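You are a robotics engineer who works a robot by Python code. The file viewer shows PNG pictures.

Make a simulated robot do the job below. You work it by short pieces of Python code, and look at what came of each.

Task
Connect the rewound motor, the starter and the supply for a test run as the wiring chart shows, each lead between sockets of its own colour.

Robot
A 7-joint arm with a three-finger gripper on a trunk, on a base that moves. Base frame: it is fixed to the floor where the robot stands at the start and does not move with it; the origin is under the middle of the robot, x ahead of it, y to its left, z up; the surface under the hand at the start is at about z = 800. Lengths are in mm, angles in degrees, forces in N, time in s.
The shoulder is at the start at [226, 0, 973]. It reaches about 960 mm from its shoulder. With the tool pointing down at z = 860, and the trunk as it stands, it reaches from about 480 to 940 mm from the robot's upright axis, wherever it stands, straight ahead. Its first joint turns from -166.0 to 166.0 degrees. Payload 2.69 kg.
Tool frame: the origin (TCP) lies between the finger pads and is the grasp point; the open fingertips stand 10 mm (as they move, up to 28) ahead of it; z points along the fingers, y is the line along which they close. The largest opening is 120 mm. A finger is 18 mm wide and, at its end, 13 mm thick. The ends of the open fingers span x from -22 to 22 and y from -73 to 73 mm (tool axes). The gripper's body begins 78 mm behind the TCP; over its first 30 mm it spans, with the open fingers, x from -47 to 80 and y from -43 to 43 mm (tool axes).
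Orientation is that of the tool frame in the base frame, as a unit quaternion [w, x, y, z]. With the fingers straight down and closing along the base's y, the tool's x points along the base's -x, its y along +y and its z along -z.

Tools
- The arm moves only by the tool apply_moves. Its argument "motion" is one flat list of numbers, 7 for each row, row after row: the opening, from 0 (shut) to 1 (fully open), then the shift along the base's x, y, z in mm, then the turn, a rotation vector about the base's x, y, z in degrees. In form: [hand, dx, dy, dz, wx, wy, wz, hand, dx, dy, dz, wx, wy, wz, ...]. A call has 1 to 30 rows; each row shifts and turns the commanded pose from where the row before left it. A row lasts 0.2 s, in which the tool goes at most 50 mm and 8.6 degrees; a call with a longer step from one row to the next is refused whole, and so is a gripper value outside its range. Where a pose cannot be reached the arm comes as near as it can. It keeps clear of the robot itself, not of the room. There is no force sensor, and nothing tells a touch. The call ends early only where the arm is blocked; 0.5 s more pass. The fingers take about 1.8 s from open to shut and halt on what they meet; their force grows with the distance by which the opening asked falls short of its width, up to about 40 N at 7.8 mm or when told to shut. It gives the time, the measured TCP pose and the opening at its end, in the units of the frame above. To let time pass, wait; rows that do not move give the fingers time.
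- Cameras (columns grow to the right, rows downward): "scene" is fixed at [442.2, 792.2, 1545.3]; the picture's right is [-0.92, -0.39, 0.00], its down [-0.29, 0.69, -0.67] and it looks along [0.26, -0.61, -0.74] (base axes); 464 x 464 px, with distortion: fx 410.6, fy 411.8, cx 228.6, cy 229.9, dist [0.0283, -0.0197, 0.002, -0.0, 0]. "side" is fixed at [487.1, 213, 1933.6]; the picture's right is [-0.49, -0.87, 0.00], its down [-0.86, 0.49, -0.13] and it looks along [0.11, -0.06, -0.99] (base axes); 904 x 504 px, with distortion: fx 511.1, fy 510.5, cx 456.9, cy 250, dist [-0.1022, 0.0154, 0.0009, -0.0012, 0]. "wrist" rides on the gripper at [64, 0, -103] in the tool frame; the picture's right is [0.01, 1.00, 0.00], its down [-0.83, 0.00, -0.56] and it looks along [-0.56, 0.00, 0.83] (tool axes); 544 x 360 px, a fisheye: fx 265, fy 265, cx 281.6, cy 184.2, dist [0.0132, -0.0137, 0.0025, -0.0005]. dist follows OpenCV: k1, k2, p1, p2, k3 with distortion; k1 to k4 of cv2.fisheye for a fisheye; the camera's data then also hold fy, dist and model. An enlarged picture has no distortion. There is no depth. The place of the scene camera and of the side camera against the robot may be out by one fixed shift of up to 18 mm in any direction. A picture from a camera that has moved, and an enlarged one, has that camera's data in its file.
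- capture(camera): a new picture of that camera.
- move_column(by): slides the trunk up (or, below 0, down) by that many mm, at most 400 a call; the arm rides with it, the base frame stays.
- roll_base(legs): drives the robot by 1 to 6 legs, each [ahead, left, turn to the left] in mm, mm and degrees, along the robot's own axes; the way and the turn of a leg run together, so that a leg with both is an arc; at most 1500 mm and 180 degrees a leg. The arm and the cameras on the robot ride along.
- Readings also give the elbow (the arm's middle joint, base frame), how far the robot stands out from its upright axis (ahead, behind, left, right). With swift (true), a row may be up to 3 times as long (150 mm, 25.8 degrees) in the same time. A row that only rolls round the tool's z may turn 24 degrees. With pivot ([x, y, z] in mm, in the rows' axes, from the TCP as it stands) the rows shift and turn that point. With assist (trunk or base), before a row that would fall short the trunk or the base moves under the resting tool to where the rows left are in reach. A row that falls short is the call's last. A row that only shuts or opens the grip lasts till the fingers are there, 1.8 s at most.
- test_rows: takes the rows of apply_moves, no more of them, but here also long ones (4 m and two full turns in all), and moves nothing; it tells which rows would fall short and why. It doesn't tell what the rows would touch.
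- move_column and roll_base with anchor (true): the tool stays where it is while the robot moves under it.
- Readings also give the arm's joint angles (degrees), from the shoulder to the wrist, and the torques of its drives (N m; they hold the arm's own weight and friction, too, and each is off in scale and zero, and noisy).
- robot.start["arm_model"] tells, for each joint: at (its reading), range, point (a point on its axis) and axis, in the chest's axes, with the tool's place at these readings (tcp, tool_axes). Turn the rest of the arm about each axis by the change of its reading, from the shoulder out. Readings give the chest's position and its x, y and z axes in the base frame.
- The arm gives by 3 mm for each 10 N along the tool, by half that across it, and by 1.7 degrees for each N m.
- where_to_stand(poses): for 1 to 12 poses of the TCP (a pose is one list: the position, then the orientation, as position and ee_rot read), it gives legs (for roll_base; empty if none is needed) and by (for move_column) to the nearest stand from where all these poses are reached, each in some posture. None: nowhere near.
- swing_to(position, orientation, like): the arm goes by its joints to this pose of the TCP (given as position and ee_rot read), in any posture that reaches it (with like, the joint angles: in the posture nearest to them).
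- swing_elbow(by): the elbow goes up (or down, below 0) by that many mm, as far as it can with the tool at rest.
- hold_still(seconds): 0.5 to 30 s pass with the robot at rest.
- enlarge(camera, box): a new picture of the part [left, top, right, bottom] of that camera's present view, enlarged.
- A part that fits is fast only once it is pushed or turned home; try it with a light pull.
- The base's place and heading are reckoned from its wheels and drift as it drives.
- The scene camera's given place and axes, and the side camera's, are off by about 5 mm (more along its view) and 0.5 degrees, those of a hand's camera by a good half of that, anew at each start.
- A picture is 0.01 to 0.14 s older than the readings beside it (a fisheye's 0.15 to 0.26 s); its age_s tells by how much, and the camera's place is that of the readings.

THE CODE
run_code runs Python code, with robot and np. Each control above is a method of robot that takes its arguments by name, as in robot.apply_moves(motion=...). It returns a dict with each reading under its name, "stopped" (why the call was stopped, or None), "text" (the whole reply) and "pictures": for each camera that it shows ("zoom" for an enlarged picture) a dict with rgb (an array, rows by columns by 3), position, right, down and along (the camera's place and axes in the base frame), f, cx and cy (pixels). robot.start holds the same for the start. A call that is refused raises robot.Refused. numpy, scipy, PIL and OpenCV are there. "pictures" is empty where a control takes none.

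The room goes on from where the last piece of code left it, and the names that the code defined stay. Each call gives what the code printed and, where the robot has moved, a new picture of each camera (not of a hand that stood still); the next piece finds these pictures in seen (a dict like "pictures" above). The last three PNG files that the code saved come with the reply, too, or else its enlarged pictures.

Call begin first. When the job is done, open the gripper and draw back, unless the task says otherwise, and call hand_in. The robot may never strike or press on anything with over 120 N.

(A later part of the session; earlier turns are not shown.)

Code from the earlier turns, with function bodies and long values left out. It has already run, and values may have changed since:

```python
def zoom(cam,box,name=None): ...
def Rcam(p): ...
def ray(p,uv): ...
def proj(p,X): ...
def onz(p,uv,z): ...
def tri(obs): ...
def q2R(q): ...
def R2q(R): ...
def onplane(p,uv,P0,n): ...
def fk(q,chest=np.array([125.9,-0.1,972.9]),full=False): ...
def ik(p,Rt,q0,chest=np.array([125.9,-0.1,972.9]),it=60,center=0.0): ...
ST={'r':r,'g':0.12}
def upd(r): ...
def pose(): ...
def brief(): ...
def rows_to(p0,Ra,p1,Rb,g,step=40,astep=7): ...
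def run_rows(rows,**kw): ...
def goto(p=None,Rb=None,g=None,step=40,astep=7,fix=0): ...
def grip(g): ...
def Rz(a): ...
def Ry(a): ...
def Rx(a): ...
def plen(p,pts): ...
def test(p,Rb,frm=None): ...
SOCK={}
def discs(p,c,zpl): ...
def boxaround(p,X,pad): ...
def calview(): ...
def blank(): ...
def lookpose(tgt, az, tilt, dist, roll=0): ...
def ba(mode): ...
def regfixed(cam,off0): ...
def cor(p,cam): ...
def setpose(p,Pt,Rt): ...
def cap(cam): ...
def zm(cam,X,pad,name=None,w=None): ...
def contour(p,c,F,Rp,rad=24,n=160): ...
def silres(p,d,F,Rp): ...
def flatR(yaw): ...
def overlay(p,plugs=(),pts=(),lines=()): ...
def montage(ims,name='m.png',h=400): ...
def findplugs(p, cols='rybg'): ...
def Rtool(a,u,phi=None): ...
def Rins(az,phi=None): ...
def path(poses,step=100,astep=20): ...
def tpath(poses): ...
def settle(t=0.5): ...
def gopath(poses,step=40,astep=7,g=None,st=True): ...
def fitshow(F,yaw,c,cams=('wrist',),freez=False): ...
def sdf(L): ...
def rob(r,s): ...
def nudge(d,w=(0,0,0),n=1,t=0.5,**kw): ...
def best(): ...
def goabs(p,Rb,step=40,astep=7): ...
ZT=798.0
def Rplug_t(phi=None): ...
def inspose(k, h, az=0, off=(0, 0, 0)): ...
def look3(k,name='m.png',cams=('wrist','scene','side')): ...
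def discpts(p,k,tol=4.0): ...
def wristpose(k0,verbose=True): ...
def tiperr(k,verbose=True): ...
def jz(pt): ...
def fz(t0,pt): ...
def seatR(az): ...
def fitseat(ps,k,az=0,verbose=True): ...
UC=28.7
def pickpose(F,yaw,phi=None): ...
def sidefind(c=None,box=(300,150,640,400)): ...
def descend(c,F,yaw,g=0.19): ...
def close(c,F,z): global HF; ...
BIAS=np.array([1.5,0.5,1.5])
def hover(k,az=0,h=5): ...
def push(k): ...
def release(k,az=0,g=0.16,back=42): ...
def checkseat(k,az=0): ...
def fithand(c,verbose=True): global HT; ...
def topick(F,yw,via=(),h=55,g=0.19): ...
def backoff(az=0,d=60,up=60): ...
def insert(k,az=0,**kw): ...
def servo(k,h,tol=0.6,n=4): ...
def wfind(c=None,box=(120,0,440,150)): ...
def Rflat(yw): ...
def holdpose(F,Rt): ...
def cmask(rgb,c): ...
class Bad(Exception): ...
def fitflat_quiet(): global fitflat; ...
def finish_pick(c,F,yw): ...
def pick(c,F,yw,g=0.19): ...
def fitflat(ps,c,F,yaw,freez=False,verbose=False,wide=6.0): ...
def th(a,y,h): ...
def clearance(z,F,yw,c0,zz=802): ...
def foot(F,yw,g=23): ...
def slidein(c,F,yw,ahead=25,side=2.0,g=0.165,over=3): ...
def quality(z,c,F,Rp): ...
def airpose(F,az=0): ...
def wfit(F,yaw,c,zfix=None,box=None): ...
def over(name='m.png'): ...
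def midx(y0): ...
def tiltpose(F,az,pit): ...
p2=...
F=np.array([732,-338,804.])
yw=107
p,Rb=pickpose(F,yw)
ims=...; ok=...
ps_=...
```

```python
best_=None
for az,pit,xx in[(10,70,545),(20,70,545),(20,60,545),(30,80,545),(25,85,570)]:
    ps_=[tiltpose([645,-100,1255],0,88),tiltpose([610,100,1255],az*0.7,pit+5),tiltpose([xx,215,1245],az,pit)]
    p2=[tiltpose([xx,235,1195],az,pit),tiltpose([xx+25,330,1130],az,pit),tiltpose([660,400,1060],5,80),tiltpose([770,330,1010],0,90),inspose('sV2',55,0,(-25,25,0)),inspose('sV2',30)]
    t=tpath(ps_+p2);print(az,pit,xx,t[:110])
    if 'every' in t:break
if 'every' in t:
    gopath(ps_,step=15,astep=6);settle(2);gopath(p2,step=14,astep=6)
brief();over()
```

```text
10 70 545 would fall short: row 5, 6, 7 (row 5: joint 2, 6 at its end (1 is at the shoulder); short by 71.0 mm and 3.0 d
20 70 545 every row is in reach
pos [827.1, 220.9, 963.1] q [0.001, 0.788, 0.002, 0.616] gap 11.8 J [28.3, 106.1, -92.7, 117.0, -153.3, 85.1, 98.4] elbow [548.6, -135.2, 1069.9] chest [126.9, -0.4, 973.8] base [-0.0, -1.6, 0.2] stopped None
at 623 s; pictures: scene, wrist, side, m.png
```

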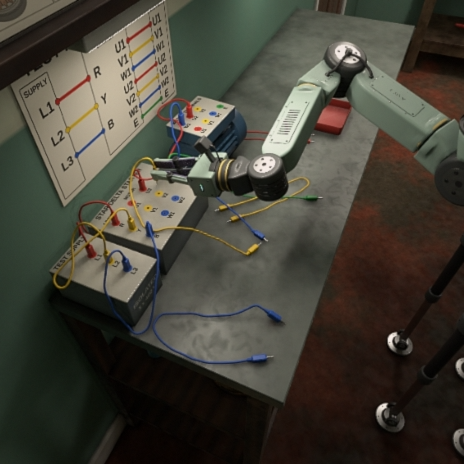

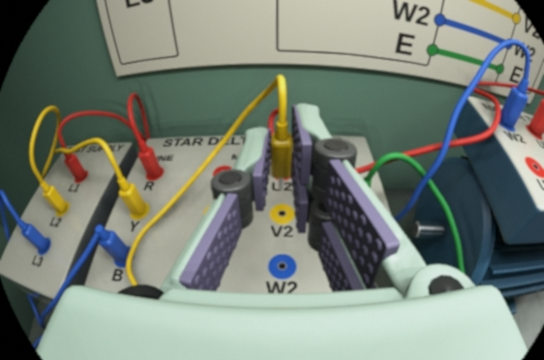

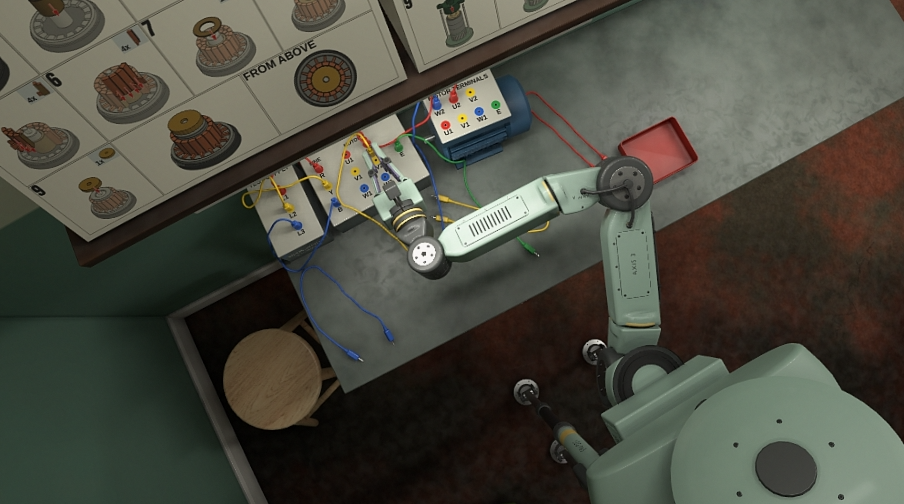

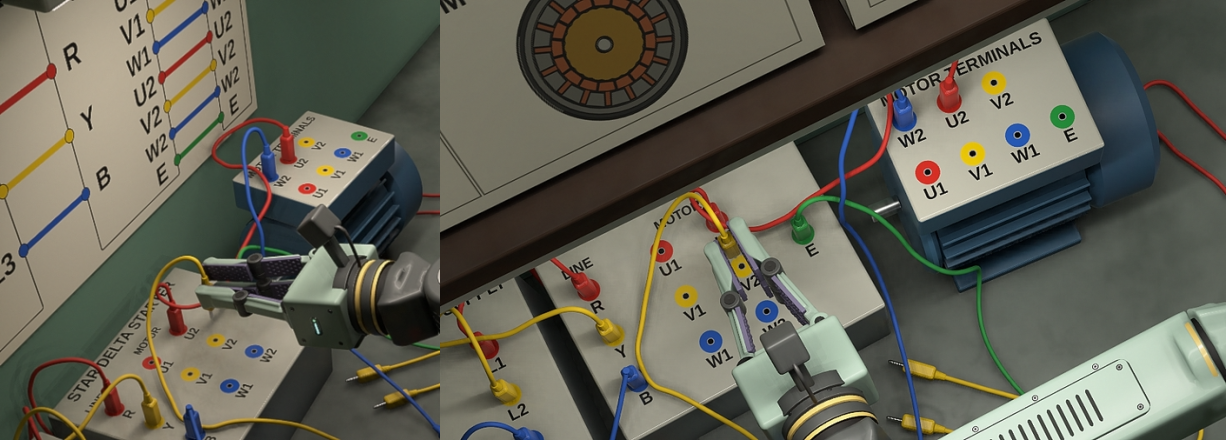

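```python
ok,ims=insert('sV2');print(ok)
if ok:
    P,R=backoff(d=50,up=50);gopath([(P,R),(np.array([640,245,930.]),Rflat(-140))],g=0.19)
    o,z=wfind('yb',(170,0,400,170));ims=ims[2:]+[z['rgb']]
brief();montage(ims,h=330)
```

```text
tip [0.266 0.492 5.114] 4
 at -8: [ 0.394 -0.392 -6.677] 2.1
 at -26: [  0.349  -0.426 -13.797] 15.9 2
 eased: [  0.355  -0.324 -14.073] 3.4 gap 11.8
seat sV2 [-0.104 -0.131  0.218  1.089  0.964 -0.16 ] 0.1
True
y [700. 168.] 54
y [613. 219.] -115
pos [639.7, 246.2, 930.5] q [0.041, 0.932, 0.341, -0.116] gap 22.6 J [14.5, 108.2, -81.4, 87.3, -63.1, 110.3, 37.6] elbow [563.4, -53.2, 1090.9] chest [126.3, 0.1, 972.9] base [-0.0, -1.6, 0.2] stopped None
at 641 s; pictures: scene, wrist, side, m.png
```

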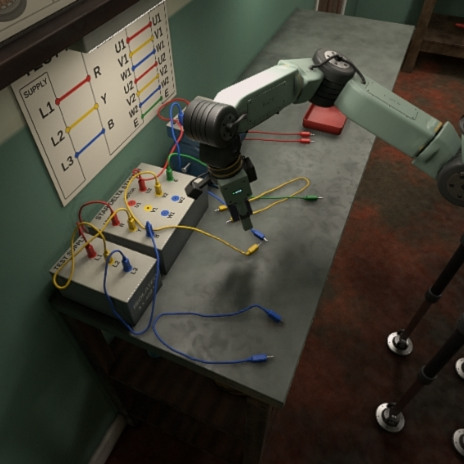

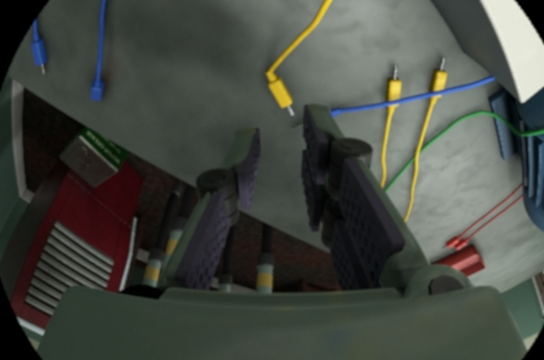

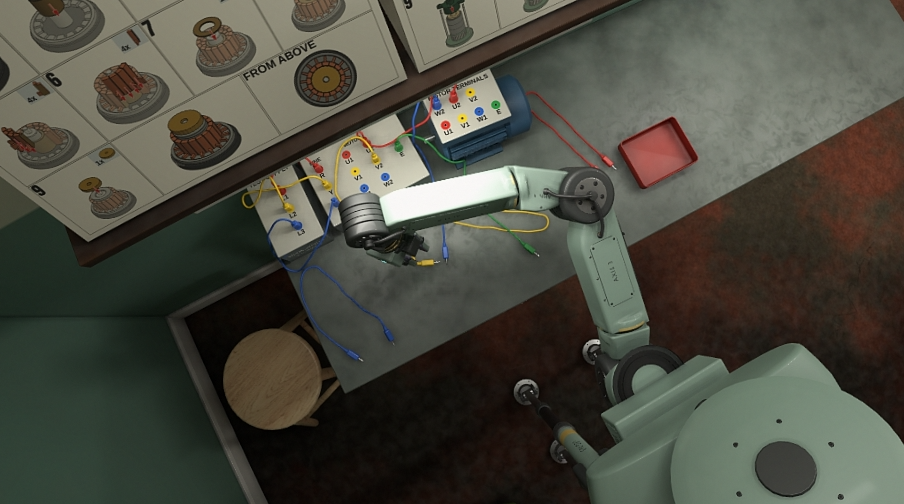

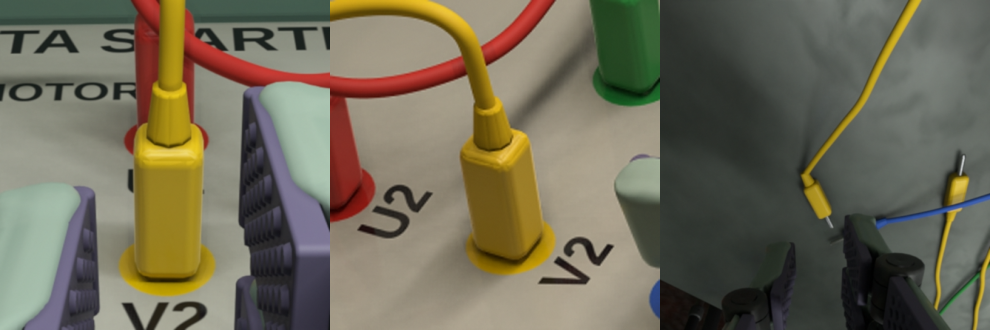

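```python
F=np.array([613,219,804.]);yw=-115
topick(F,yw,h=40) if False else gopath([(pickpose(F,yw)[0]+[0,0,45],Rflat(yw))])
F,yw,z=wfit(F,yw,'y');print(F,yw,clearance(z,F,yw,'y'));i0=overlay(z,[(F,Rz(yw))],lines=foot(F,yw,20))
try:
    F,yw=slidein('y',F,yw,ahead=15,side=1.0,g=0.18,over=3)
except Bad as e:print(e)
montage([i0,zoom('wrist',(215,60,365,200))['rgb']],h=330);print(F,yw)
```

```text
[614.107 217.297 804.   ] -113.78303875374402 {'y': (np.float64(9.0), None), 'b': (None, None)}
[617.816 226.237 804.   ] -113.25765549952261
at 650 s; pictures: scene, wrist, side, m.png
```

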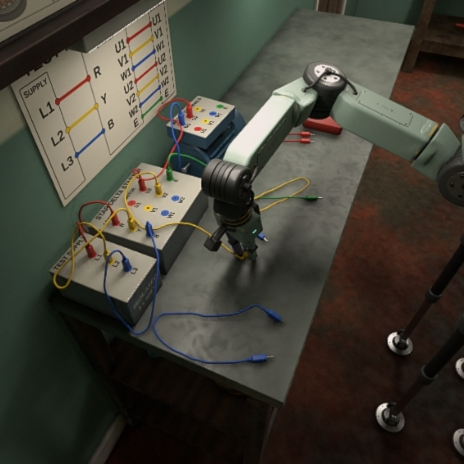

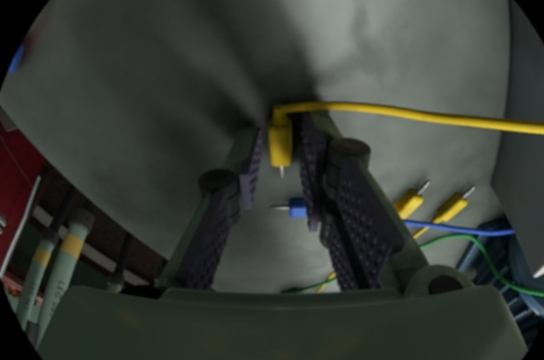

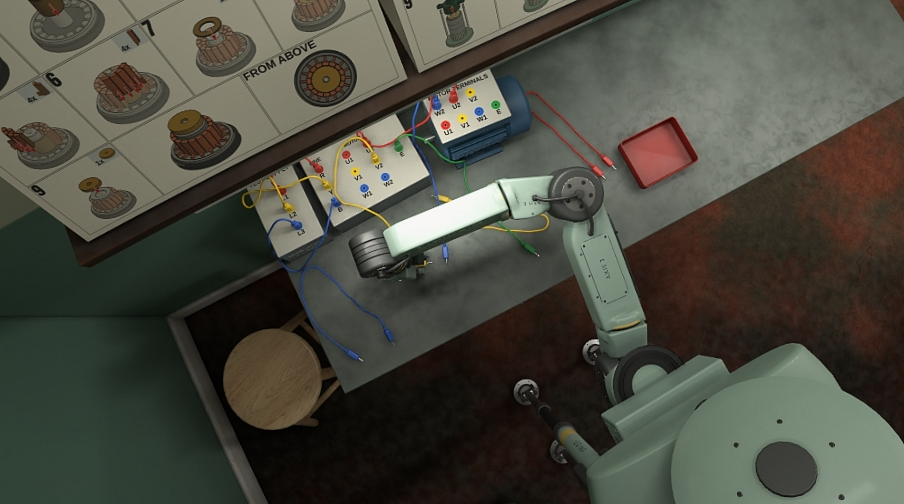

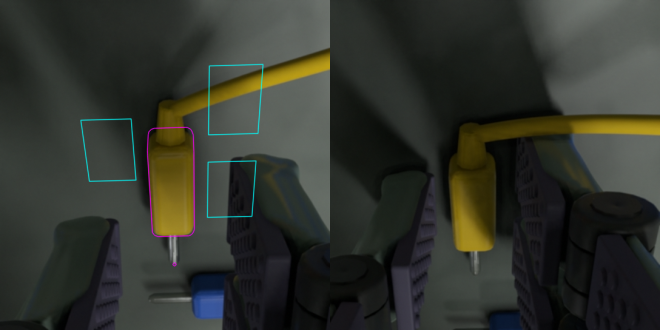

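```python
F,yw,z=wfit(F,yw,'y',ZT+6+UC);HF=(F-z['P'])@z['R'];print(HF,HF@Rplug_t()[:,0])
grip(0);settle();print(ST['r']['finger_gap']);nudge([0,0,20],n=2)
def laydown(F,yw,g=0.19):
    p,Rb=holdpose([F[0],F[1],804.8],Rflat(yw));gopath([(p+[0,0,20],Rb)],step=12);goabs(p,Rb,step=5);grip(g);settle();nudge([0,0,40],n=3)
laydown([590,262],-182)
F,yw,z=wfit(np.array([590,262,804.]),-182,'y');cl=clearance(z,F,yw,'y');print(F,yw,cl)
ims=[overlay(z,[(F,Rz(yw))],lines=foot(F,yw,22))]
if cl['y'][0] is None:
    ok,i2=pick('y',F,yw);ims+=i2;print(ok)
montage(ims,h=260)
```

```text
[-13.032  -0.539  32.813] 20.583510938392074
12.3
[591.405 261.338 804.   ] -179.5194770854845 {'y': (None, None)}
plug [592.559 261.212 804.   ] -179.6
  da 0.3 dy -0.2 z 831.9
gap 12.0
hand [ 0.873 -0.094  0.045] [-22.017  -0.194  34.97 ] a 29.82 0.14
True
at 667 s; pictures: scene, wrist, side, m.png
```

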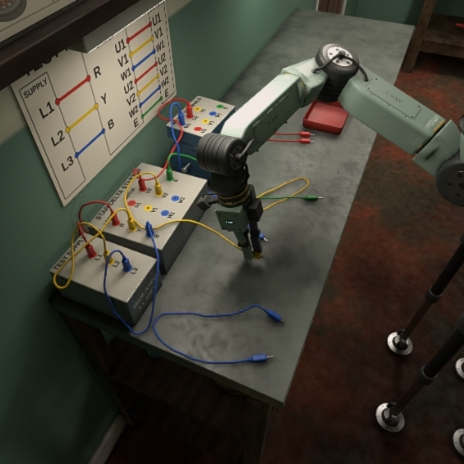

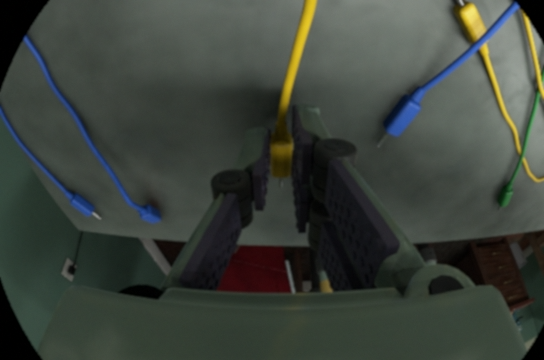

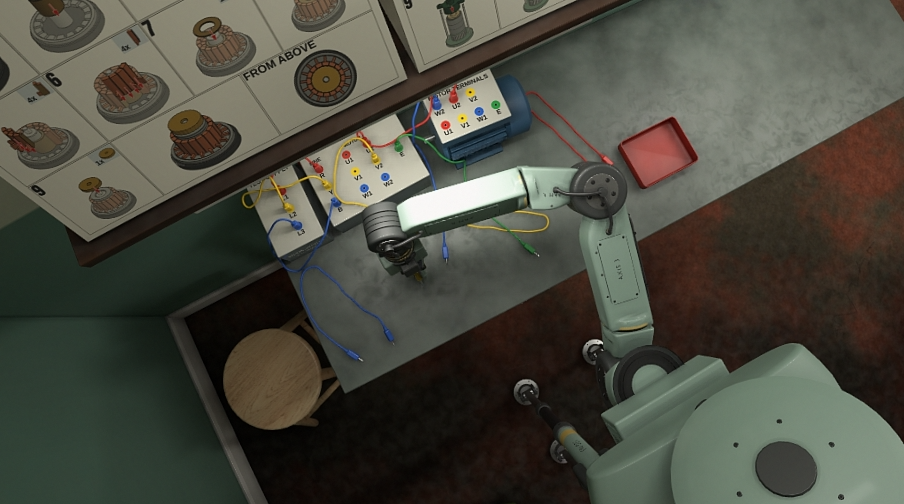

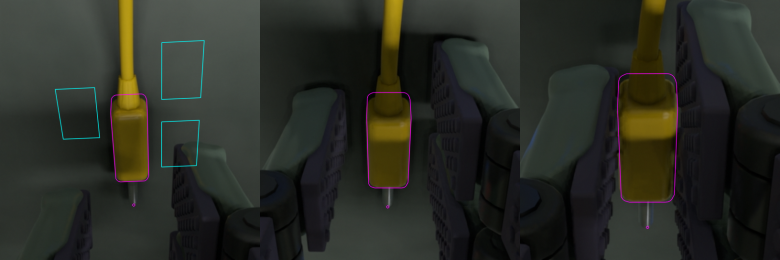

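```python
P,R=best()
ps_=[(P+[10,0,70],R),tiltpose([640,255,1060],5,55),tiltpose([690,230,1200],5,90),tiltpose([720,200,1270],5,90)]
gopath(ps_,step=16,astep=6);i0=zm('scene',[SOCK['sV2']+[20,70,0],SOCK['sV2']+[-40,-70,170]],10)['rgb']
gopath([airpose([740,90,1240]),airpose([800,-30,1180]),airpose([870,-80,1130])],step=14,astep=6);brief()
montage([i0,zm('scene',[SOCK['sU1']+[30,70,0],SOCK['mE']+[0,0,110],SOCK['sW1']],15)['rgb']],h=400)
```

```text
pos [841.9, -79.5, 1158.7] q [0.001, 0.788, -0.002, 0.616] gap 12.0 J [56.9, 86.7, -47.2, 111.2, -133.7, 77.0, 41.6] elbow [446.6, -288.7, 973.1] chest [125.5, 0.3, 970.4] base [-0.0, -1.6, 0.2] stopped None
at 681 s; pictures: scene, wrist, side, m.png
```

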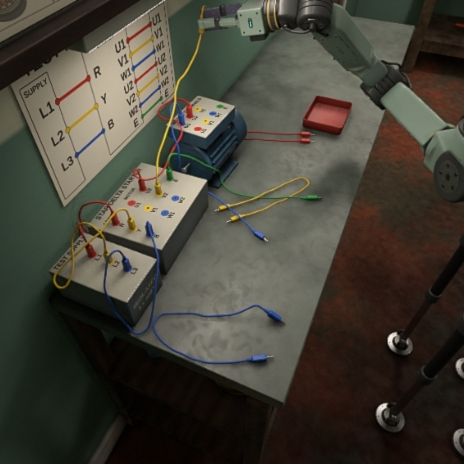

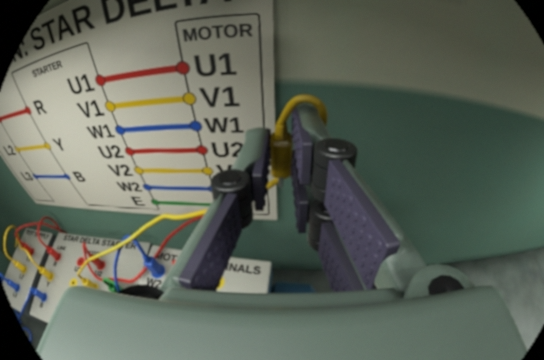

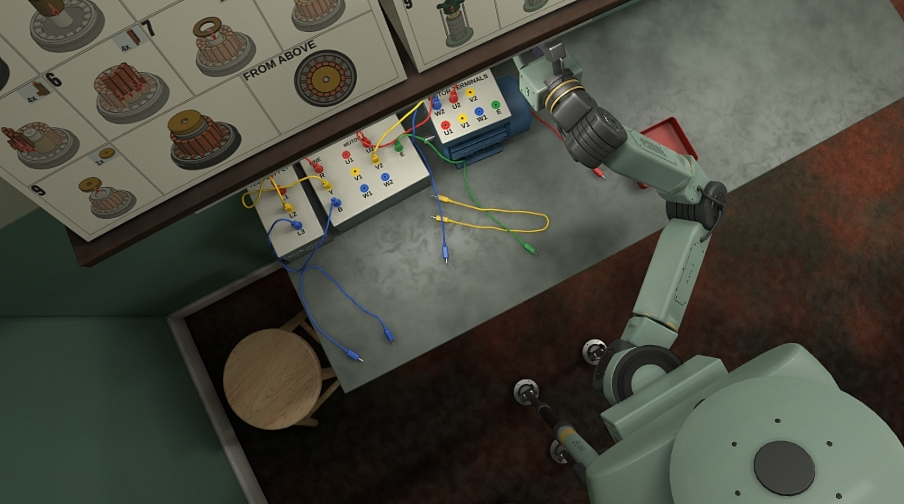

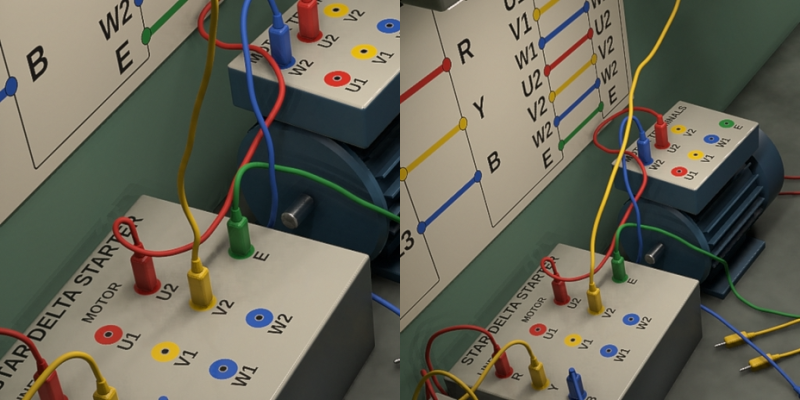

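```python
upd(robot.swing_elbow(by=70))
gopath([airpose([925,-85,1110]),airpose([932,-55,1050]),airpose([925,-25,1015],-3),inspose('mV2',20,-5,(15,-3,0))],step=10,astep=6);brief()
over()
```

```text
pos [846.1, -9.8, 1036.5] q [0.026, 0.786, -0.034, 0.616] gap 12.0 J [58.1, 89.2, -70.7, 122.5, -150.6, 76.1, 68.5] elbow [442.2, -286.6, 982.9] chest [126.7, 0.0, 975.8] base [-0.0, -1.6, 0.2] stopped None
at 692 s; pictures: scene, wrist, side, m.png
```

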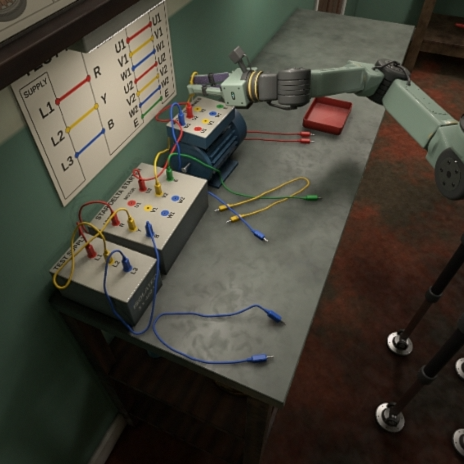

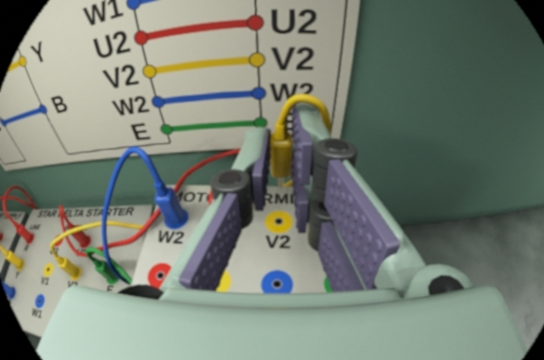

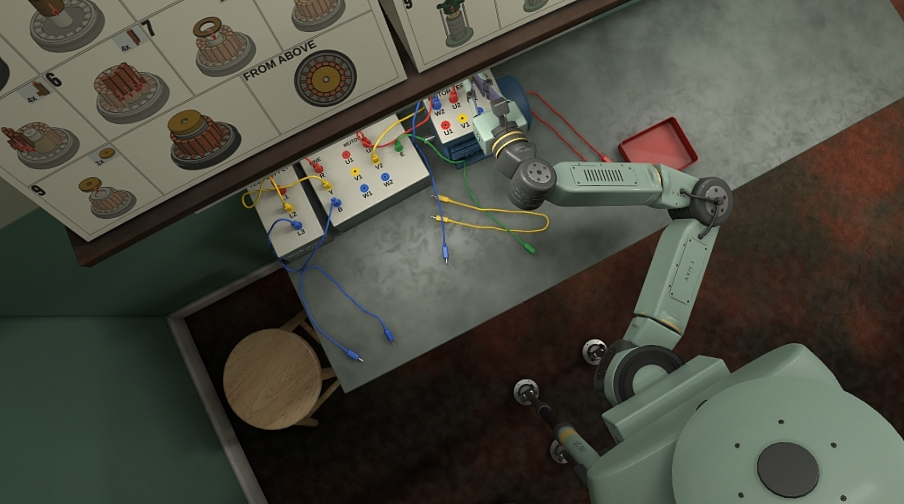

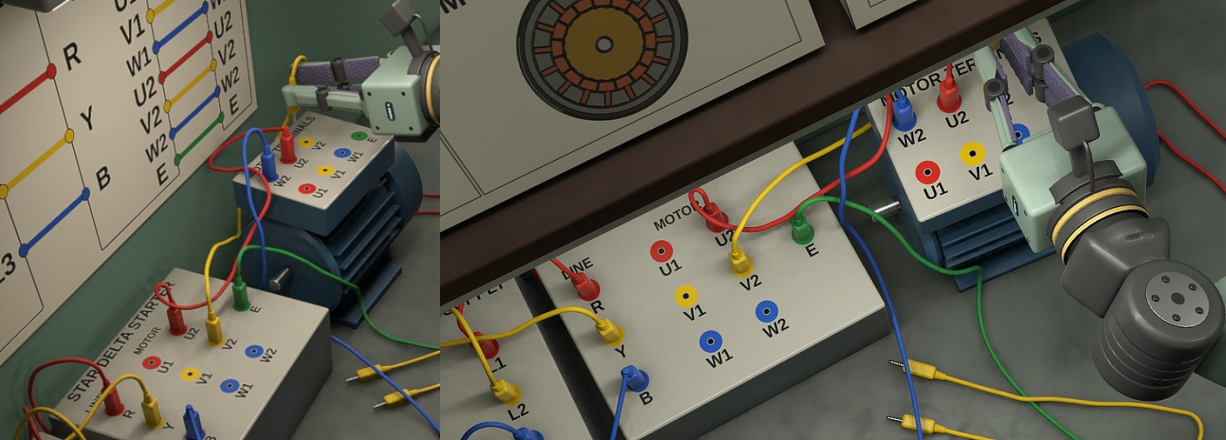

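```python
ok,ims=insert('mV2',-5);print(ok)
if ok:
    P,R=backoff(-5,d=35,up=30);gopath([(P,R)]);upd(robot.swing_elbow(by=100));settle()
brief();montage(ims,h=280)
```

```text
tip [-0.424 -0.111  5.371] 3
 at -8: [ 0.19  -0.292 -5.203] 3.5
 at -26: [  3.772   0.789 -12.887] 16.9 0
 eased: [  0.322  -0.39  -14.404] 3.6 gap 12.0
seat mV2 [-0.049 -0.069  0.258 -3.063  0.824 -0.496] 0.09
True
pos [756.0, 0.6, 1047.1] q [0.029, 0.788, -0.033, 0.614] gap 19.3 J [68.7, 104.6, -71.8, 137.6, -142.0, 77.1, 85.3] elbow [384.2, -310.7, 1083.5] chest [127.0, -0.5, 983.8] base [-0.0, -1.6, 0.2] stopped None
at 712 s; pictures: scene, wrist, side, m.png
```

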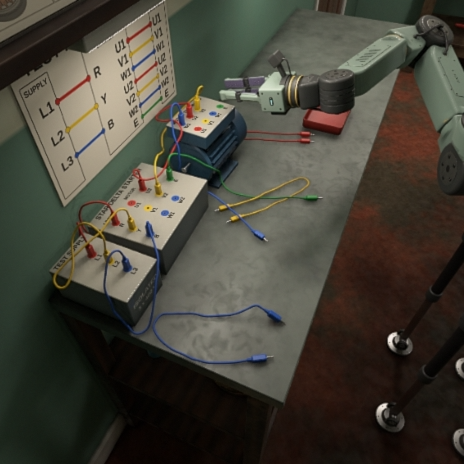

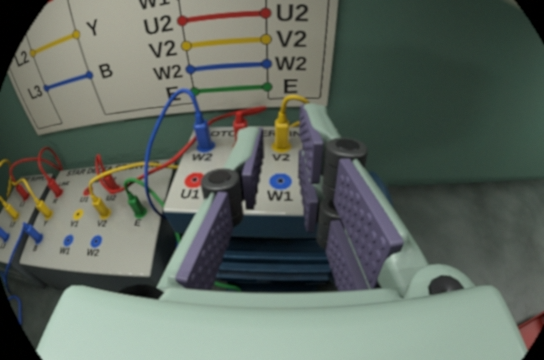

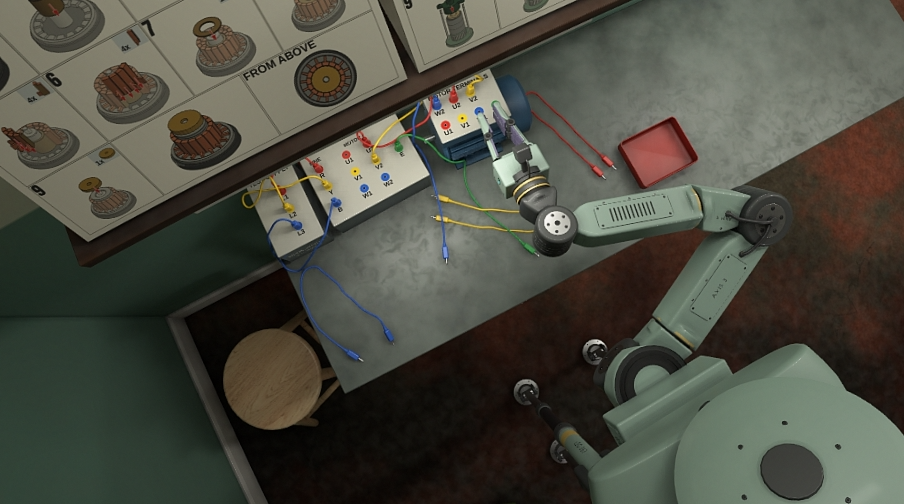

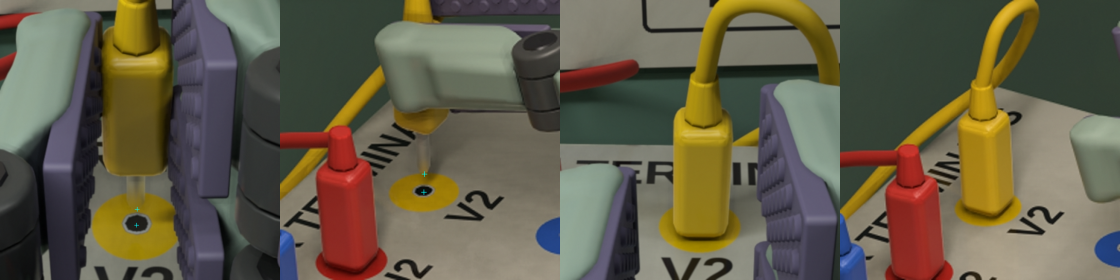

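```python
ims=[];ok=False
if topick([611,188,804],160,[(np.array([680,120,1030.]),tiltpose([0,0,0],0,45)[1])]):
    ok,ims=pick('b',[611,188,804],160);print(ok)
if ok:
    P,R=best()
    gopath([(P+[10,0,70],R),tiltpose([690,190,1020],0,55),airpose([790,180,1120]),airpose([850,165,1110]),airpose([845,180,1010]),inspose('sW2',50,0,(0,-5,0)),inspose('sW2',30)],step=16,astep=6)
brief();over()
```

```text
plug [608.248 190.033 804.   ] 157.7
  da 0.4 dy -0.3 z 832.7
gap 11.8
hand [ 0.956 -0.092  0.193] [-22.167  -0.192  34.941] a 29.96 0.13
True
pos [784.5, 219.1, 962.0] q [-0.002, 0.788, 0.001, 0.616] gap 11.8 J [29.3, 103.4, -90.2, 124.3, -154.5, 92.1, 98.6] elbow [548.9, -141.7, 1060.0] chest [126.1, -0.4, 975.4] base [-0.0, -1.6, 0.2] stopped None
at 733 s; pictures: scene, wrist, side, m.png
```

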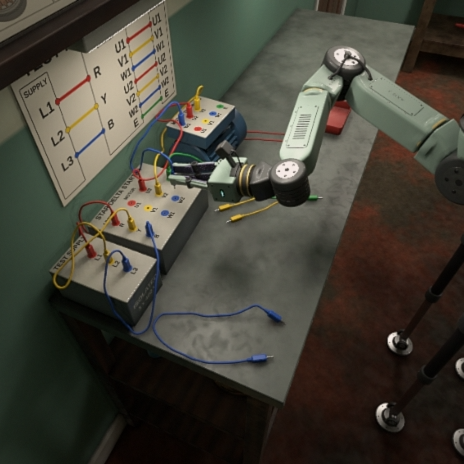

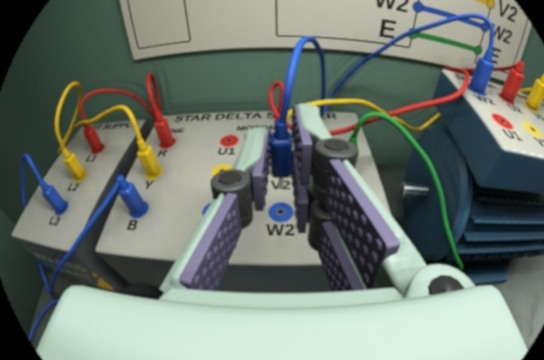

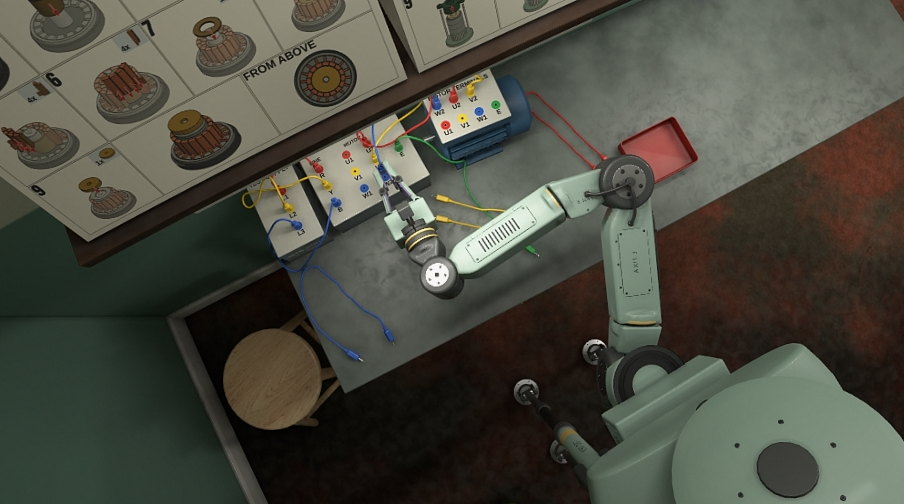

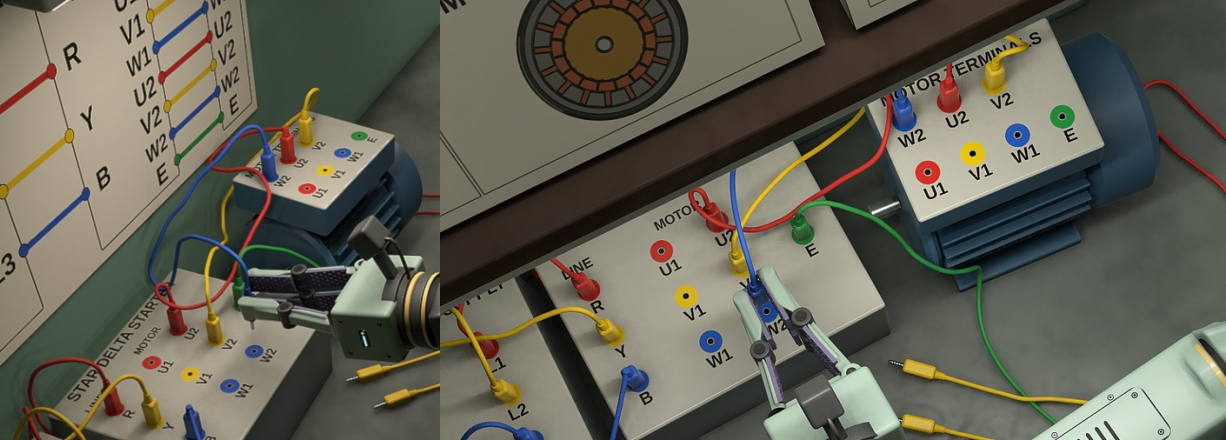

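```python
ok,ims=insert('sW2');print(ok)
if ok:
    P,R=backoff(0,d=25,up=60);gopath([(P,R)])
brief();montage(ims,h=280)
o,z=sidefind('ryg',(410,130,640,280))
```

```text
tip [-0.283  0.005  5.532] 1
 at -8: [ 0.195 -0.135 -7.359] 2.3
 at -26: [  2.167   0.559 -11.381] 16.3 0
 eased: [  0.246  -0.082 -14.051] 2.9 gap 11.8
seat sW2 [-0.088  0.106  0.114  2.237 -0.841 -0.269] 0.28
True
pos [718.3, 221.6, 990.2] q [0.0, 0.788, -0.002, 0.616] gap 19.0 J [29.0, 109.1, -85.0, 133.0, -146.3, 100.6, 102.8] elbow [539.1, -134.6, 1096.5] chest [125.6, -0.5, 976.5] base [-0.0, -1.6, 0.2] stopped None
y [741. 140.] 44
y [701. 164.] 47
at 746 s; pictures: scene, wrist, side, m.png
```

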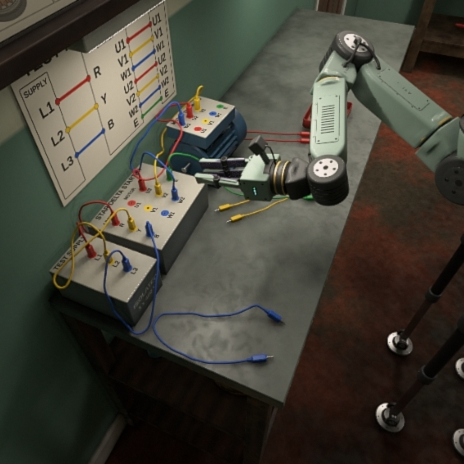

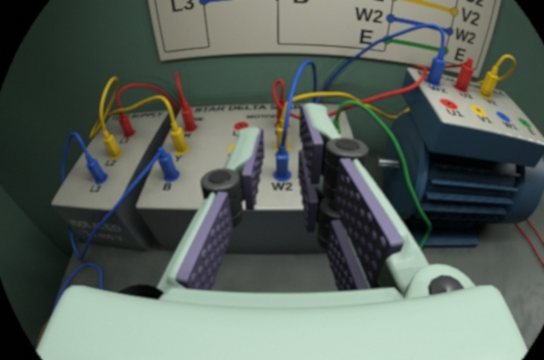

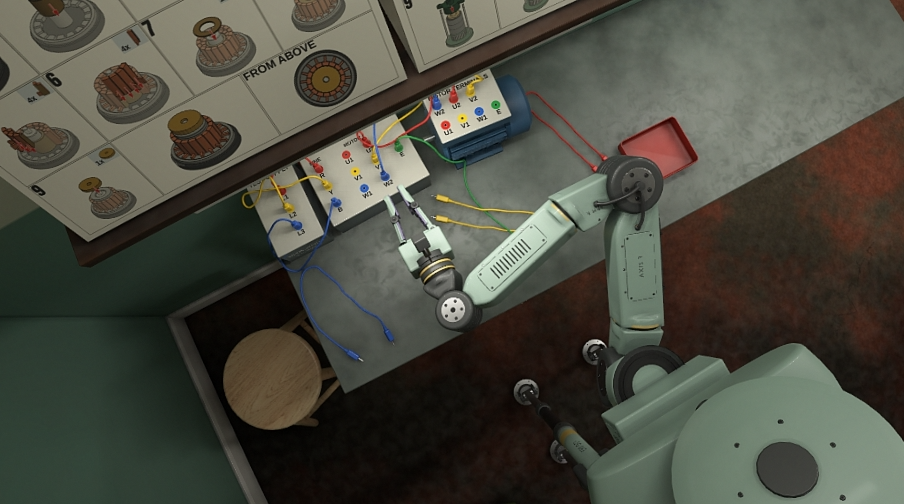

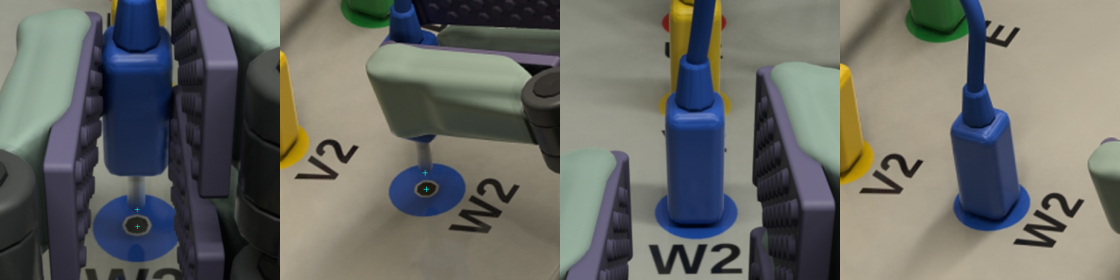

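```python
_wp=wristpose
_cap=cap
def wristpose(k0,verbose=True):
    global cap
    def cap(cam):
        w=_cap(cam)
        return setpose(w,w['P']-BIAS,w['R']) if cam=='wrist' and w['R'][2,2]>-0.5 else w
    try:return _wp(k0,verbose)
    finally:cap=_cap
F=np.array([613,-246,804.]);yw=-164;ims=[];ok=False
p,Rb=pickpose(F,yw)
if gopath([tiltpose([680,100,1010],0,40),(np.array([640,-150,950.]),Rflat(-170)),(p+[0,0,55],Rb)],g=0.19):
    F,yw,z=wfit(F,yw,'r');print(F,yw);ims=[overlay(z,[(F,Rz(yw))],lines=foot(F,yw,22))]
brief();montage(ims,h=260)
```

```text
[ 610.241 -247.469  804.   ] -164.30529289500794
pos [641.4, -238.4, 890.2] q [0.018, 0.983, 0.135, -0.121] gap 23.2 J [75.0, 109.2, -86.6, 94.9, -69.4, 105.6, 5.3] elbow [348.2, -317.8, 1094.3] chest [125.6, -0.5, 976.1] base [-0.0, -1.6, 0.2] stopped None
at 751 s; pictures: scene, wrist, side, m.png
```

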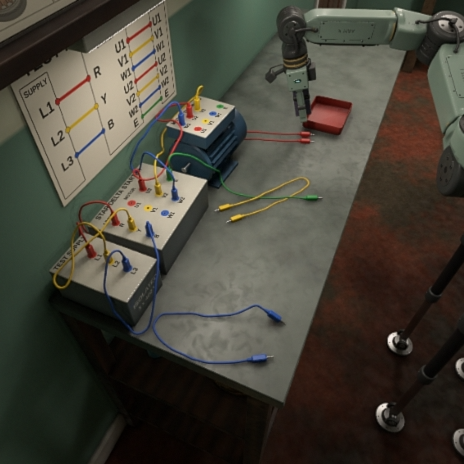

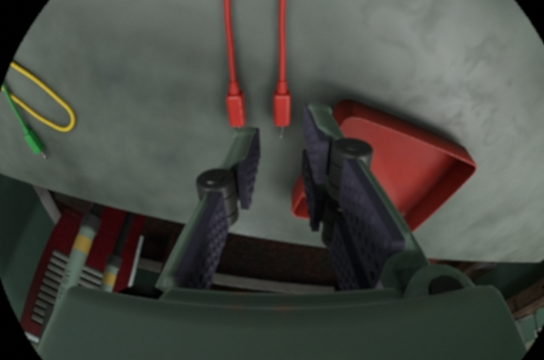

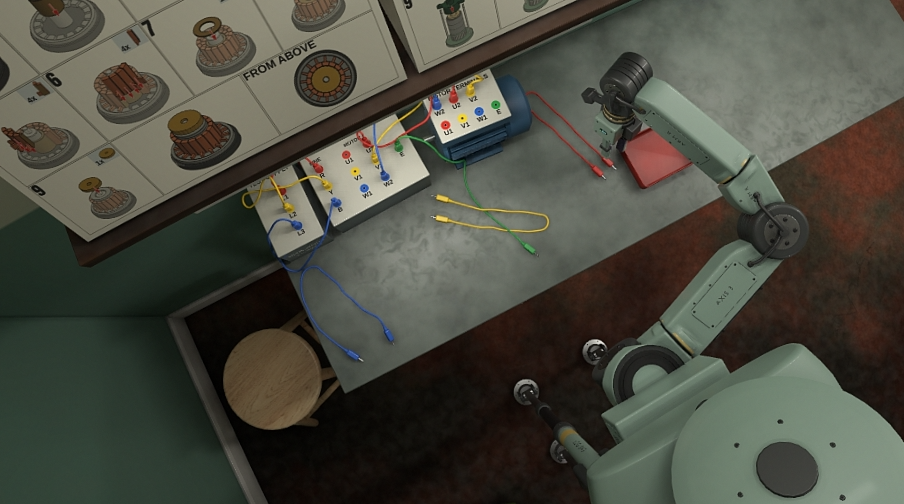

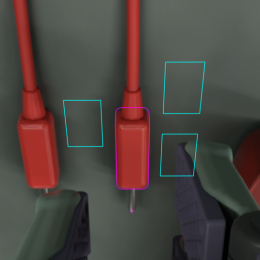

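```python
F=np.array([602,-214,804.]);yw=-165
gopath([(pickpose(F,yw)[0]+[0,0,55],Rflat(yw))])
ok,ims=pick('r',F,yw);print(ok)
if ok:
    gopath([tiltpose([570,-190,900],10,10),tiltpose([600,-100,1010],5,55),airpose([720,10,1070]),inspose('mU1',45,-3,(-25,0,0)),inspose('mU1',28,-3)],step=16,astep=6)
brief();over()
```

```text
plug [ 602.365 -213.405  804.   ] -164.8
  da 0.5 dy 0.0 z 831.7
gap 11.9
hand [ 0.623 -0.08  -0.154] [-21.935  -0.18   34.783] a 29.7 0.22
True
pos [794.5, 66.7, 1044.6] q [0.016, 0.79, -0.017, 0.613] gap 11.9 J [55.8, 108.0, -76.3, 129.5, -143.2, 78.5, 88.2] elbow [444.1, -258.3, 1095.8] chest [125.8, 0.4, 978.6] base [-0.0, -1.6, 0.2] stopped None
at 767 s; pictures: scene, wrist, side, m.png
```

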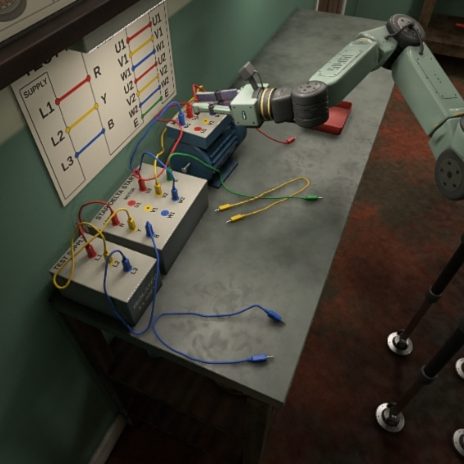

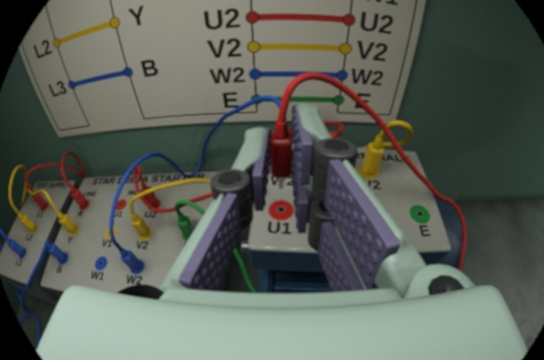

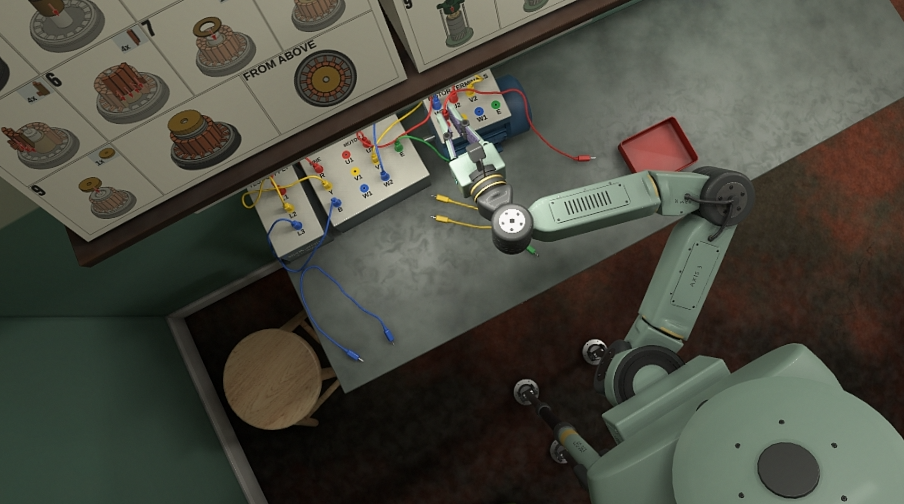

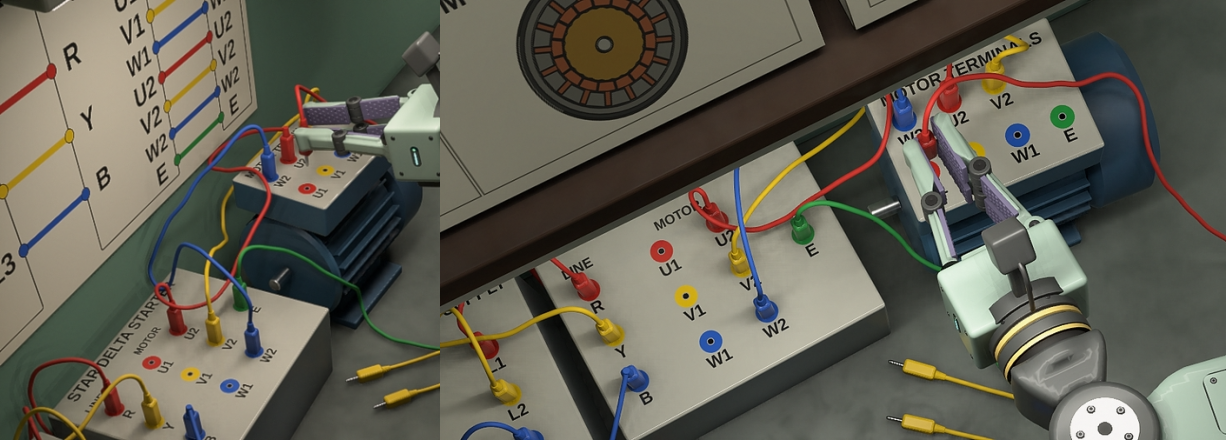

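```python
ok,ims=insert('mU1',-3);print(ok)
if ok:
    o,z=sidefind('r',(550,130,620,185));F,yw=o[0][1:]
    P,R=backoff(-3,d=25,up=30)
    gopath([(P,R),tiltpose([670,-80,1000],20,40),(pickpose(F,yw)[0]+[0,0,110],Rflat(yw)),(pickpose(F,yw)[0]+[0,0,50],Rflat(yw))],g=0.19)
    F,yw,z=wfit(F,yw,'r');print(F,yw,clearance(z,F,yw,'r'));ims=ims[2:]+[overlay(z,[(F,Rz(yw))],lines=foot(F,yw,22))]
brief();montage(ims,h=280)
```

```text
tip [-0.179  0.22   5.195] 3
 at -8: [ 0.719 -0.13  -5.164] 3.4
 at -26: [  1.07   -0.147 -14.625] 17.8 2
 eased: [  0.835  -0.213 -14.714] 4.6 gap 11.9
seat mU1 [-0.015  0.042 -0.02  -1.301  0.069  0.099] 0.1
True
r [ 653. -209.] -118
[ 651.676 -208.768  804.   ] -119.72823814194146 {'r': (np.float64(9.0), None)}
pos [664.8, -181.8, 883.8] q [0.062, 0.853, 0.508, -0.104] gap 23.1 J [69.7, 106.8, -83.1, 103.1, -78.6, 105.1, -27.8] elbow [376.0, -311.1, 1083.9] chest [127.1, 0.1, 976.8] base [-0.0, -1.6, 0.2] stopped None
at 786 s; pictures: scene, wrist, side, m.png
```

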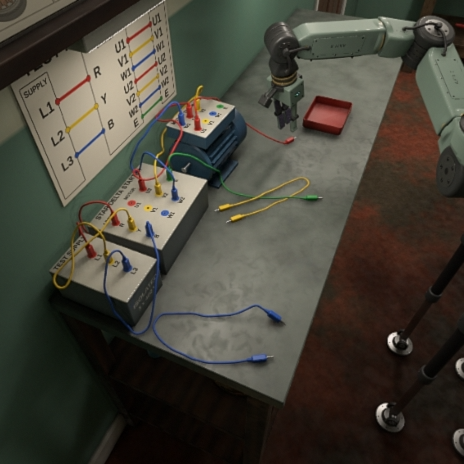

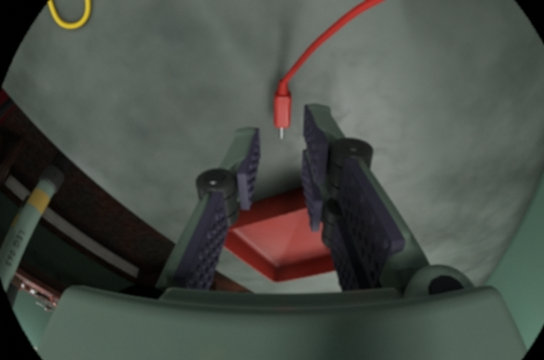

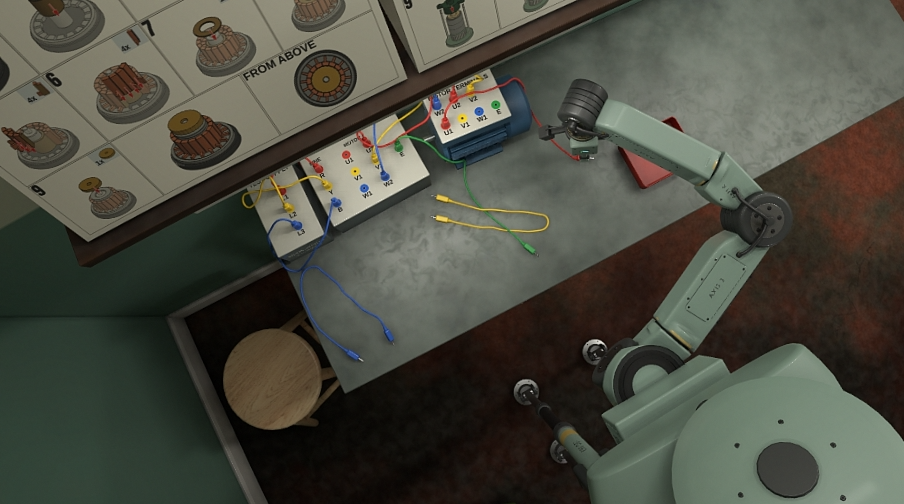

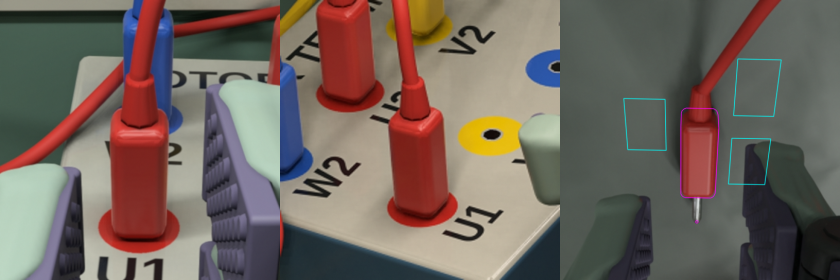

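```python
ok,ims=pick('r',F,yw);print(ok)
if ok:
    ps_=[tiltpose([660,-190,900],45,10),tiltpose([690,-150,1080],15,60),tiltpose([690,-60,1260],0,90),tiltpose([680,120,1310],10,90),tiltpose([715,280,1250],10,90),airpose([820,370,1150],0),airpose([915,365,1120],0)]
    gopath(ps_,step=15,astep=6)
brief();over()
```

```text
plug [ 650.89  -208.815  804.   ] -119.6
  da 0.3 dy -0.0 z 832.3
gap 11.7
hand [ 0.515 -0.077  0.283] [-21.643  -0.177  34.917] a 29.45 0.14
True
pos [885.1, 365.5, 1146.6] q [-0.002, 0.789, 0.002, 0.614] gap 12.0 J [0.8, 110.4, -79.6, 76.3, -145.5, 83.6, 73.5] elbow [563.2, 28.7, 1105.3] chest [126.2, -1.3, 975.2] base [-0.0, -1.6, 0.2] stopped None
at 810 s; pictures: scene, wrist, side, m.png
```

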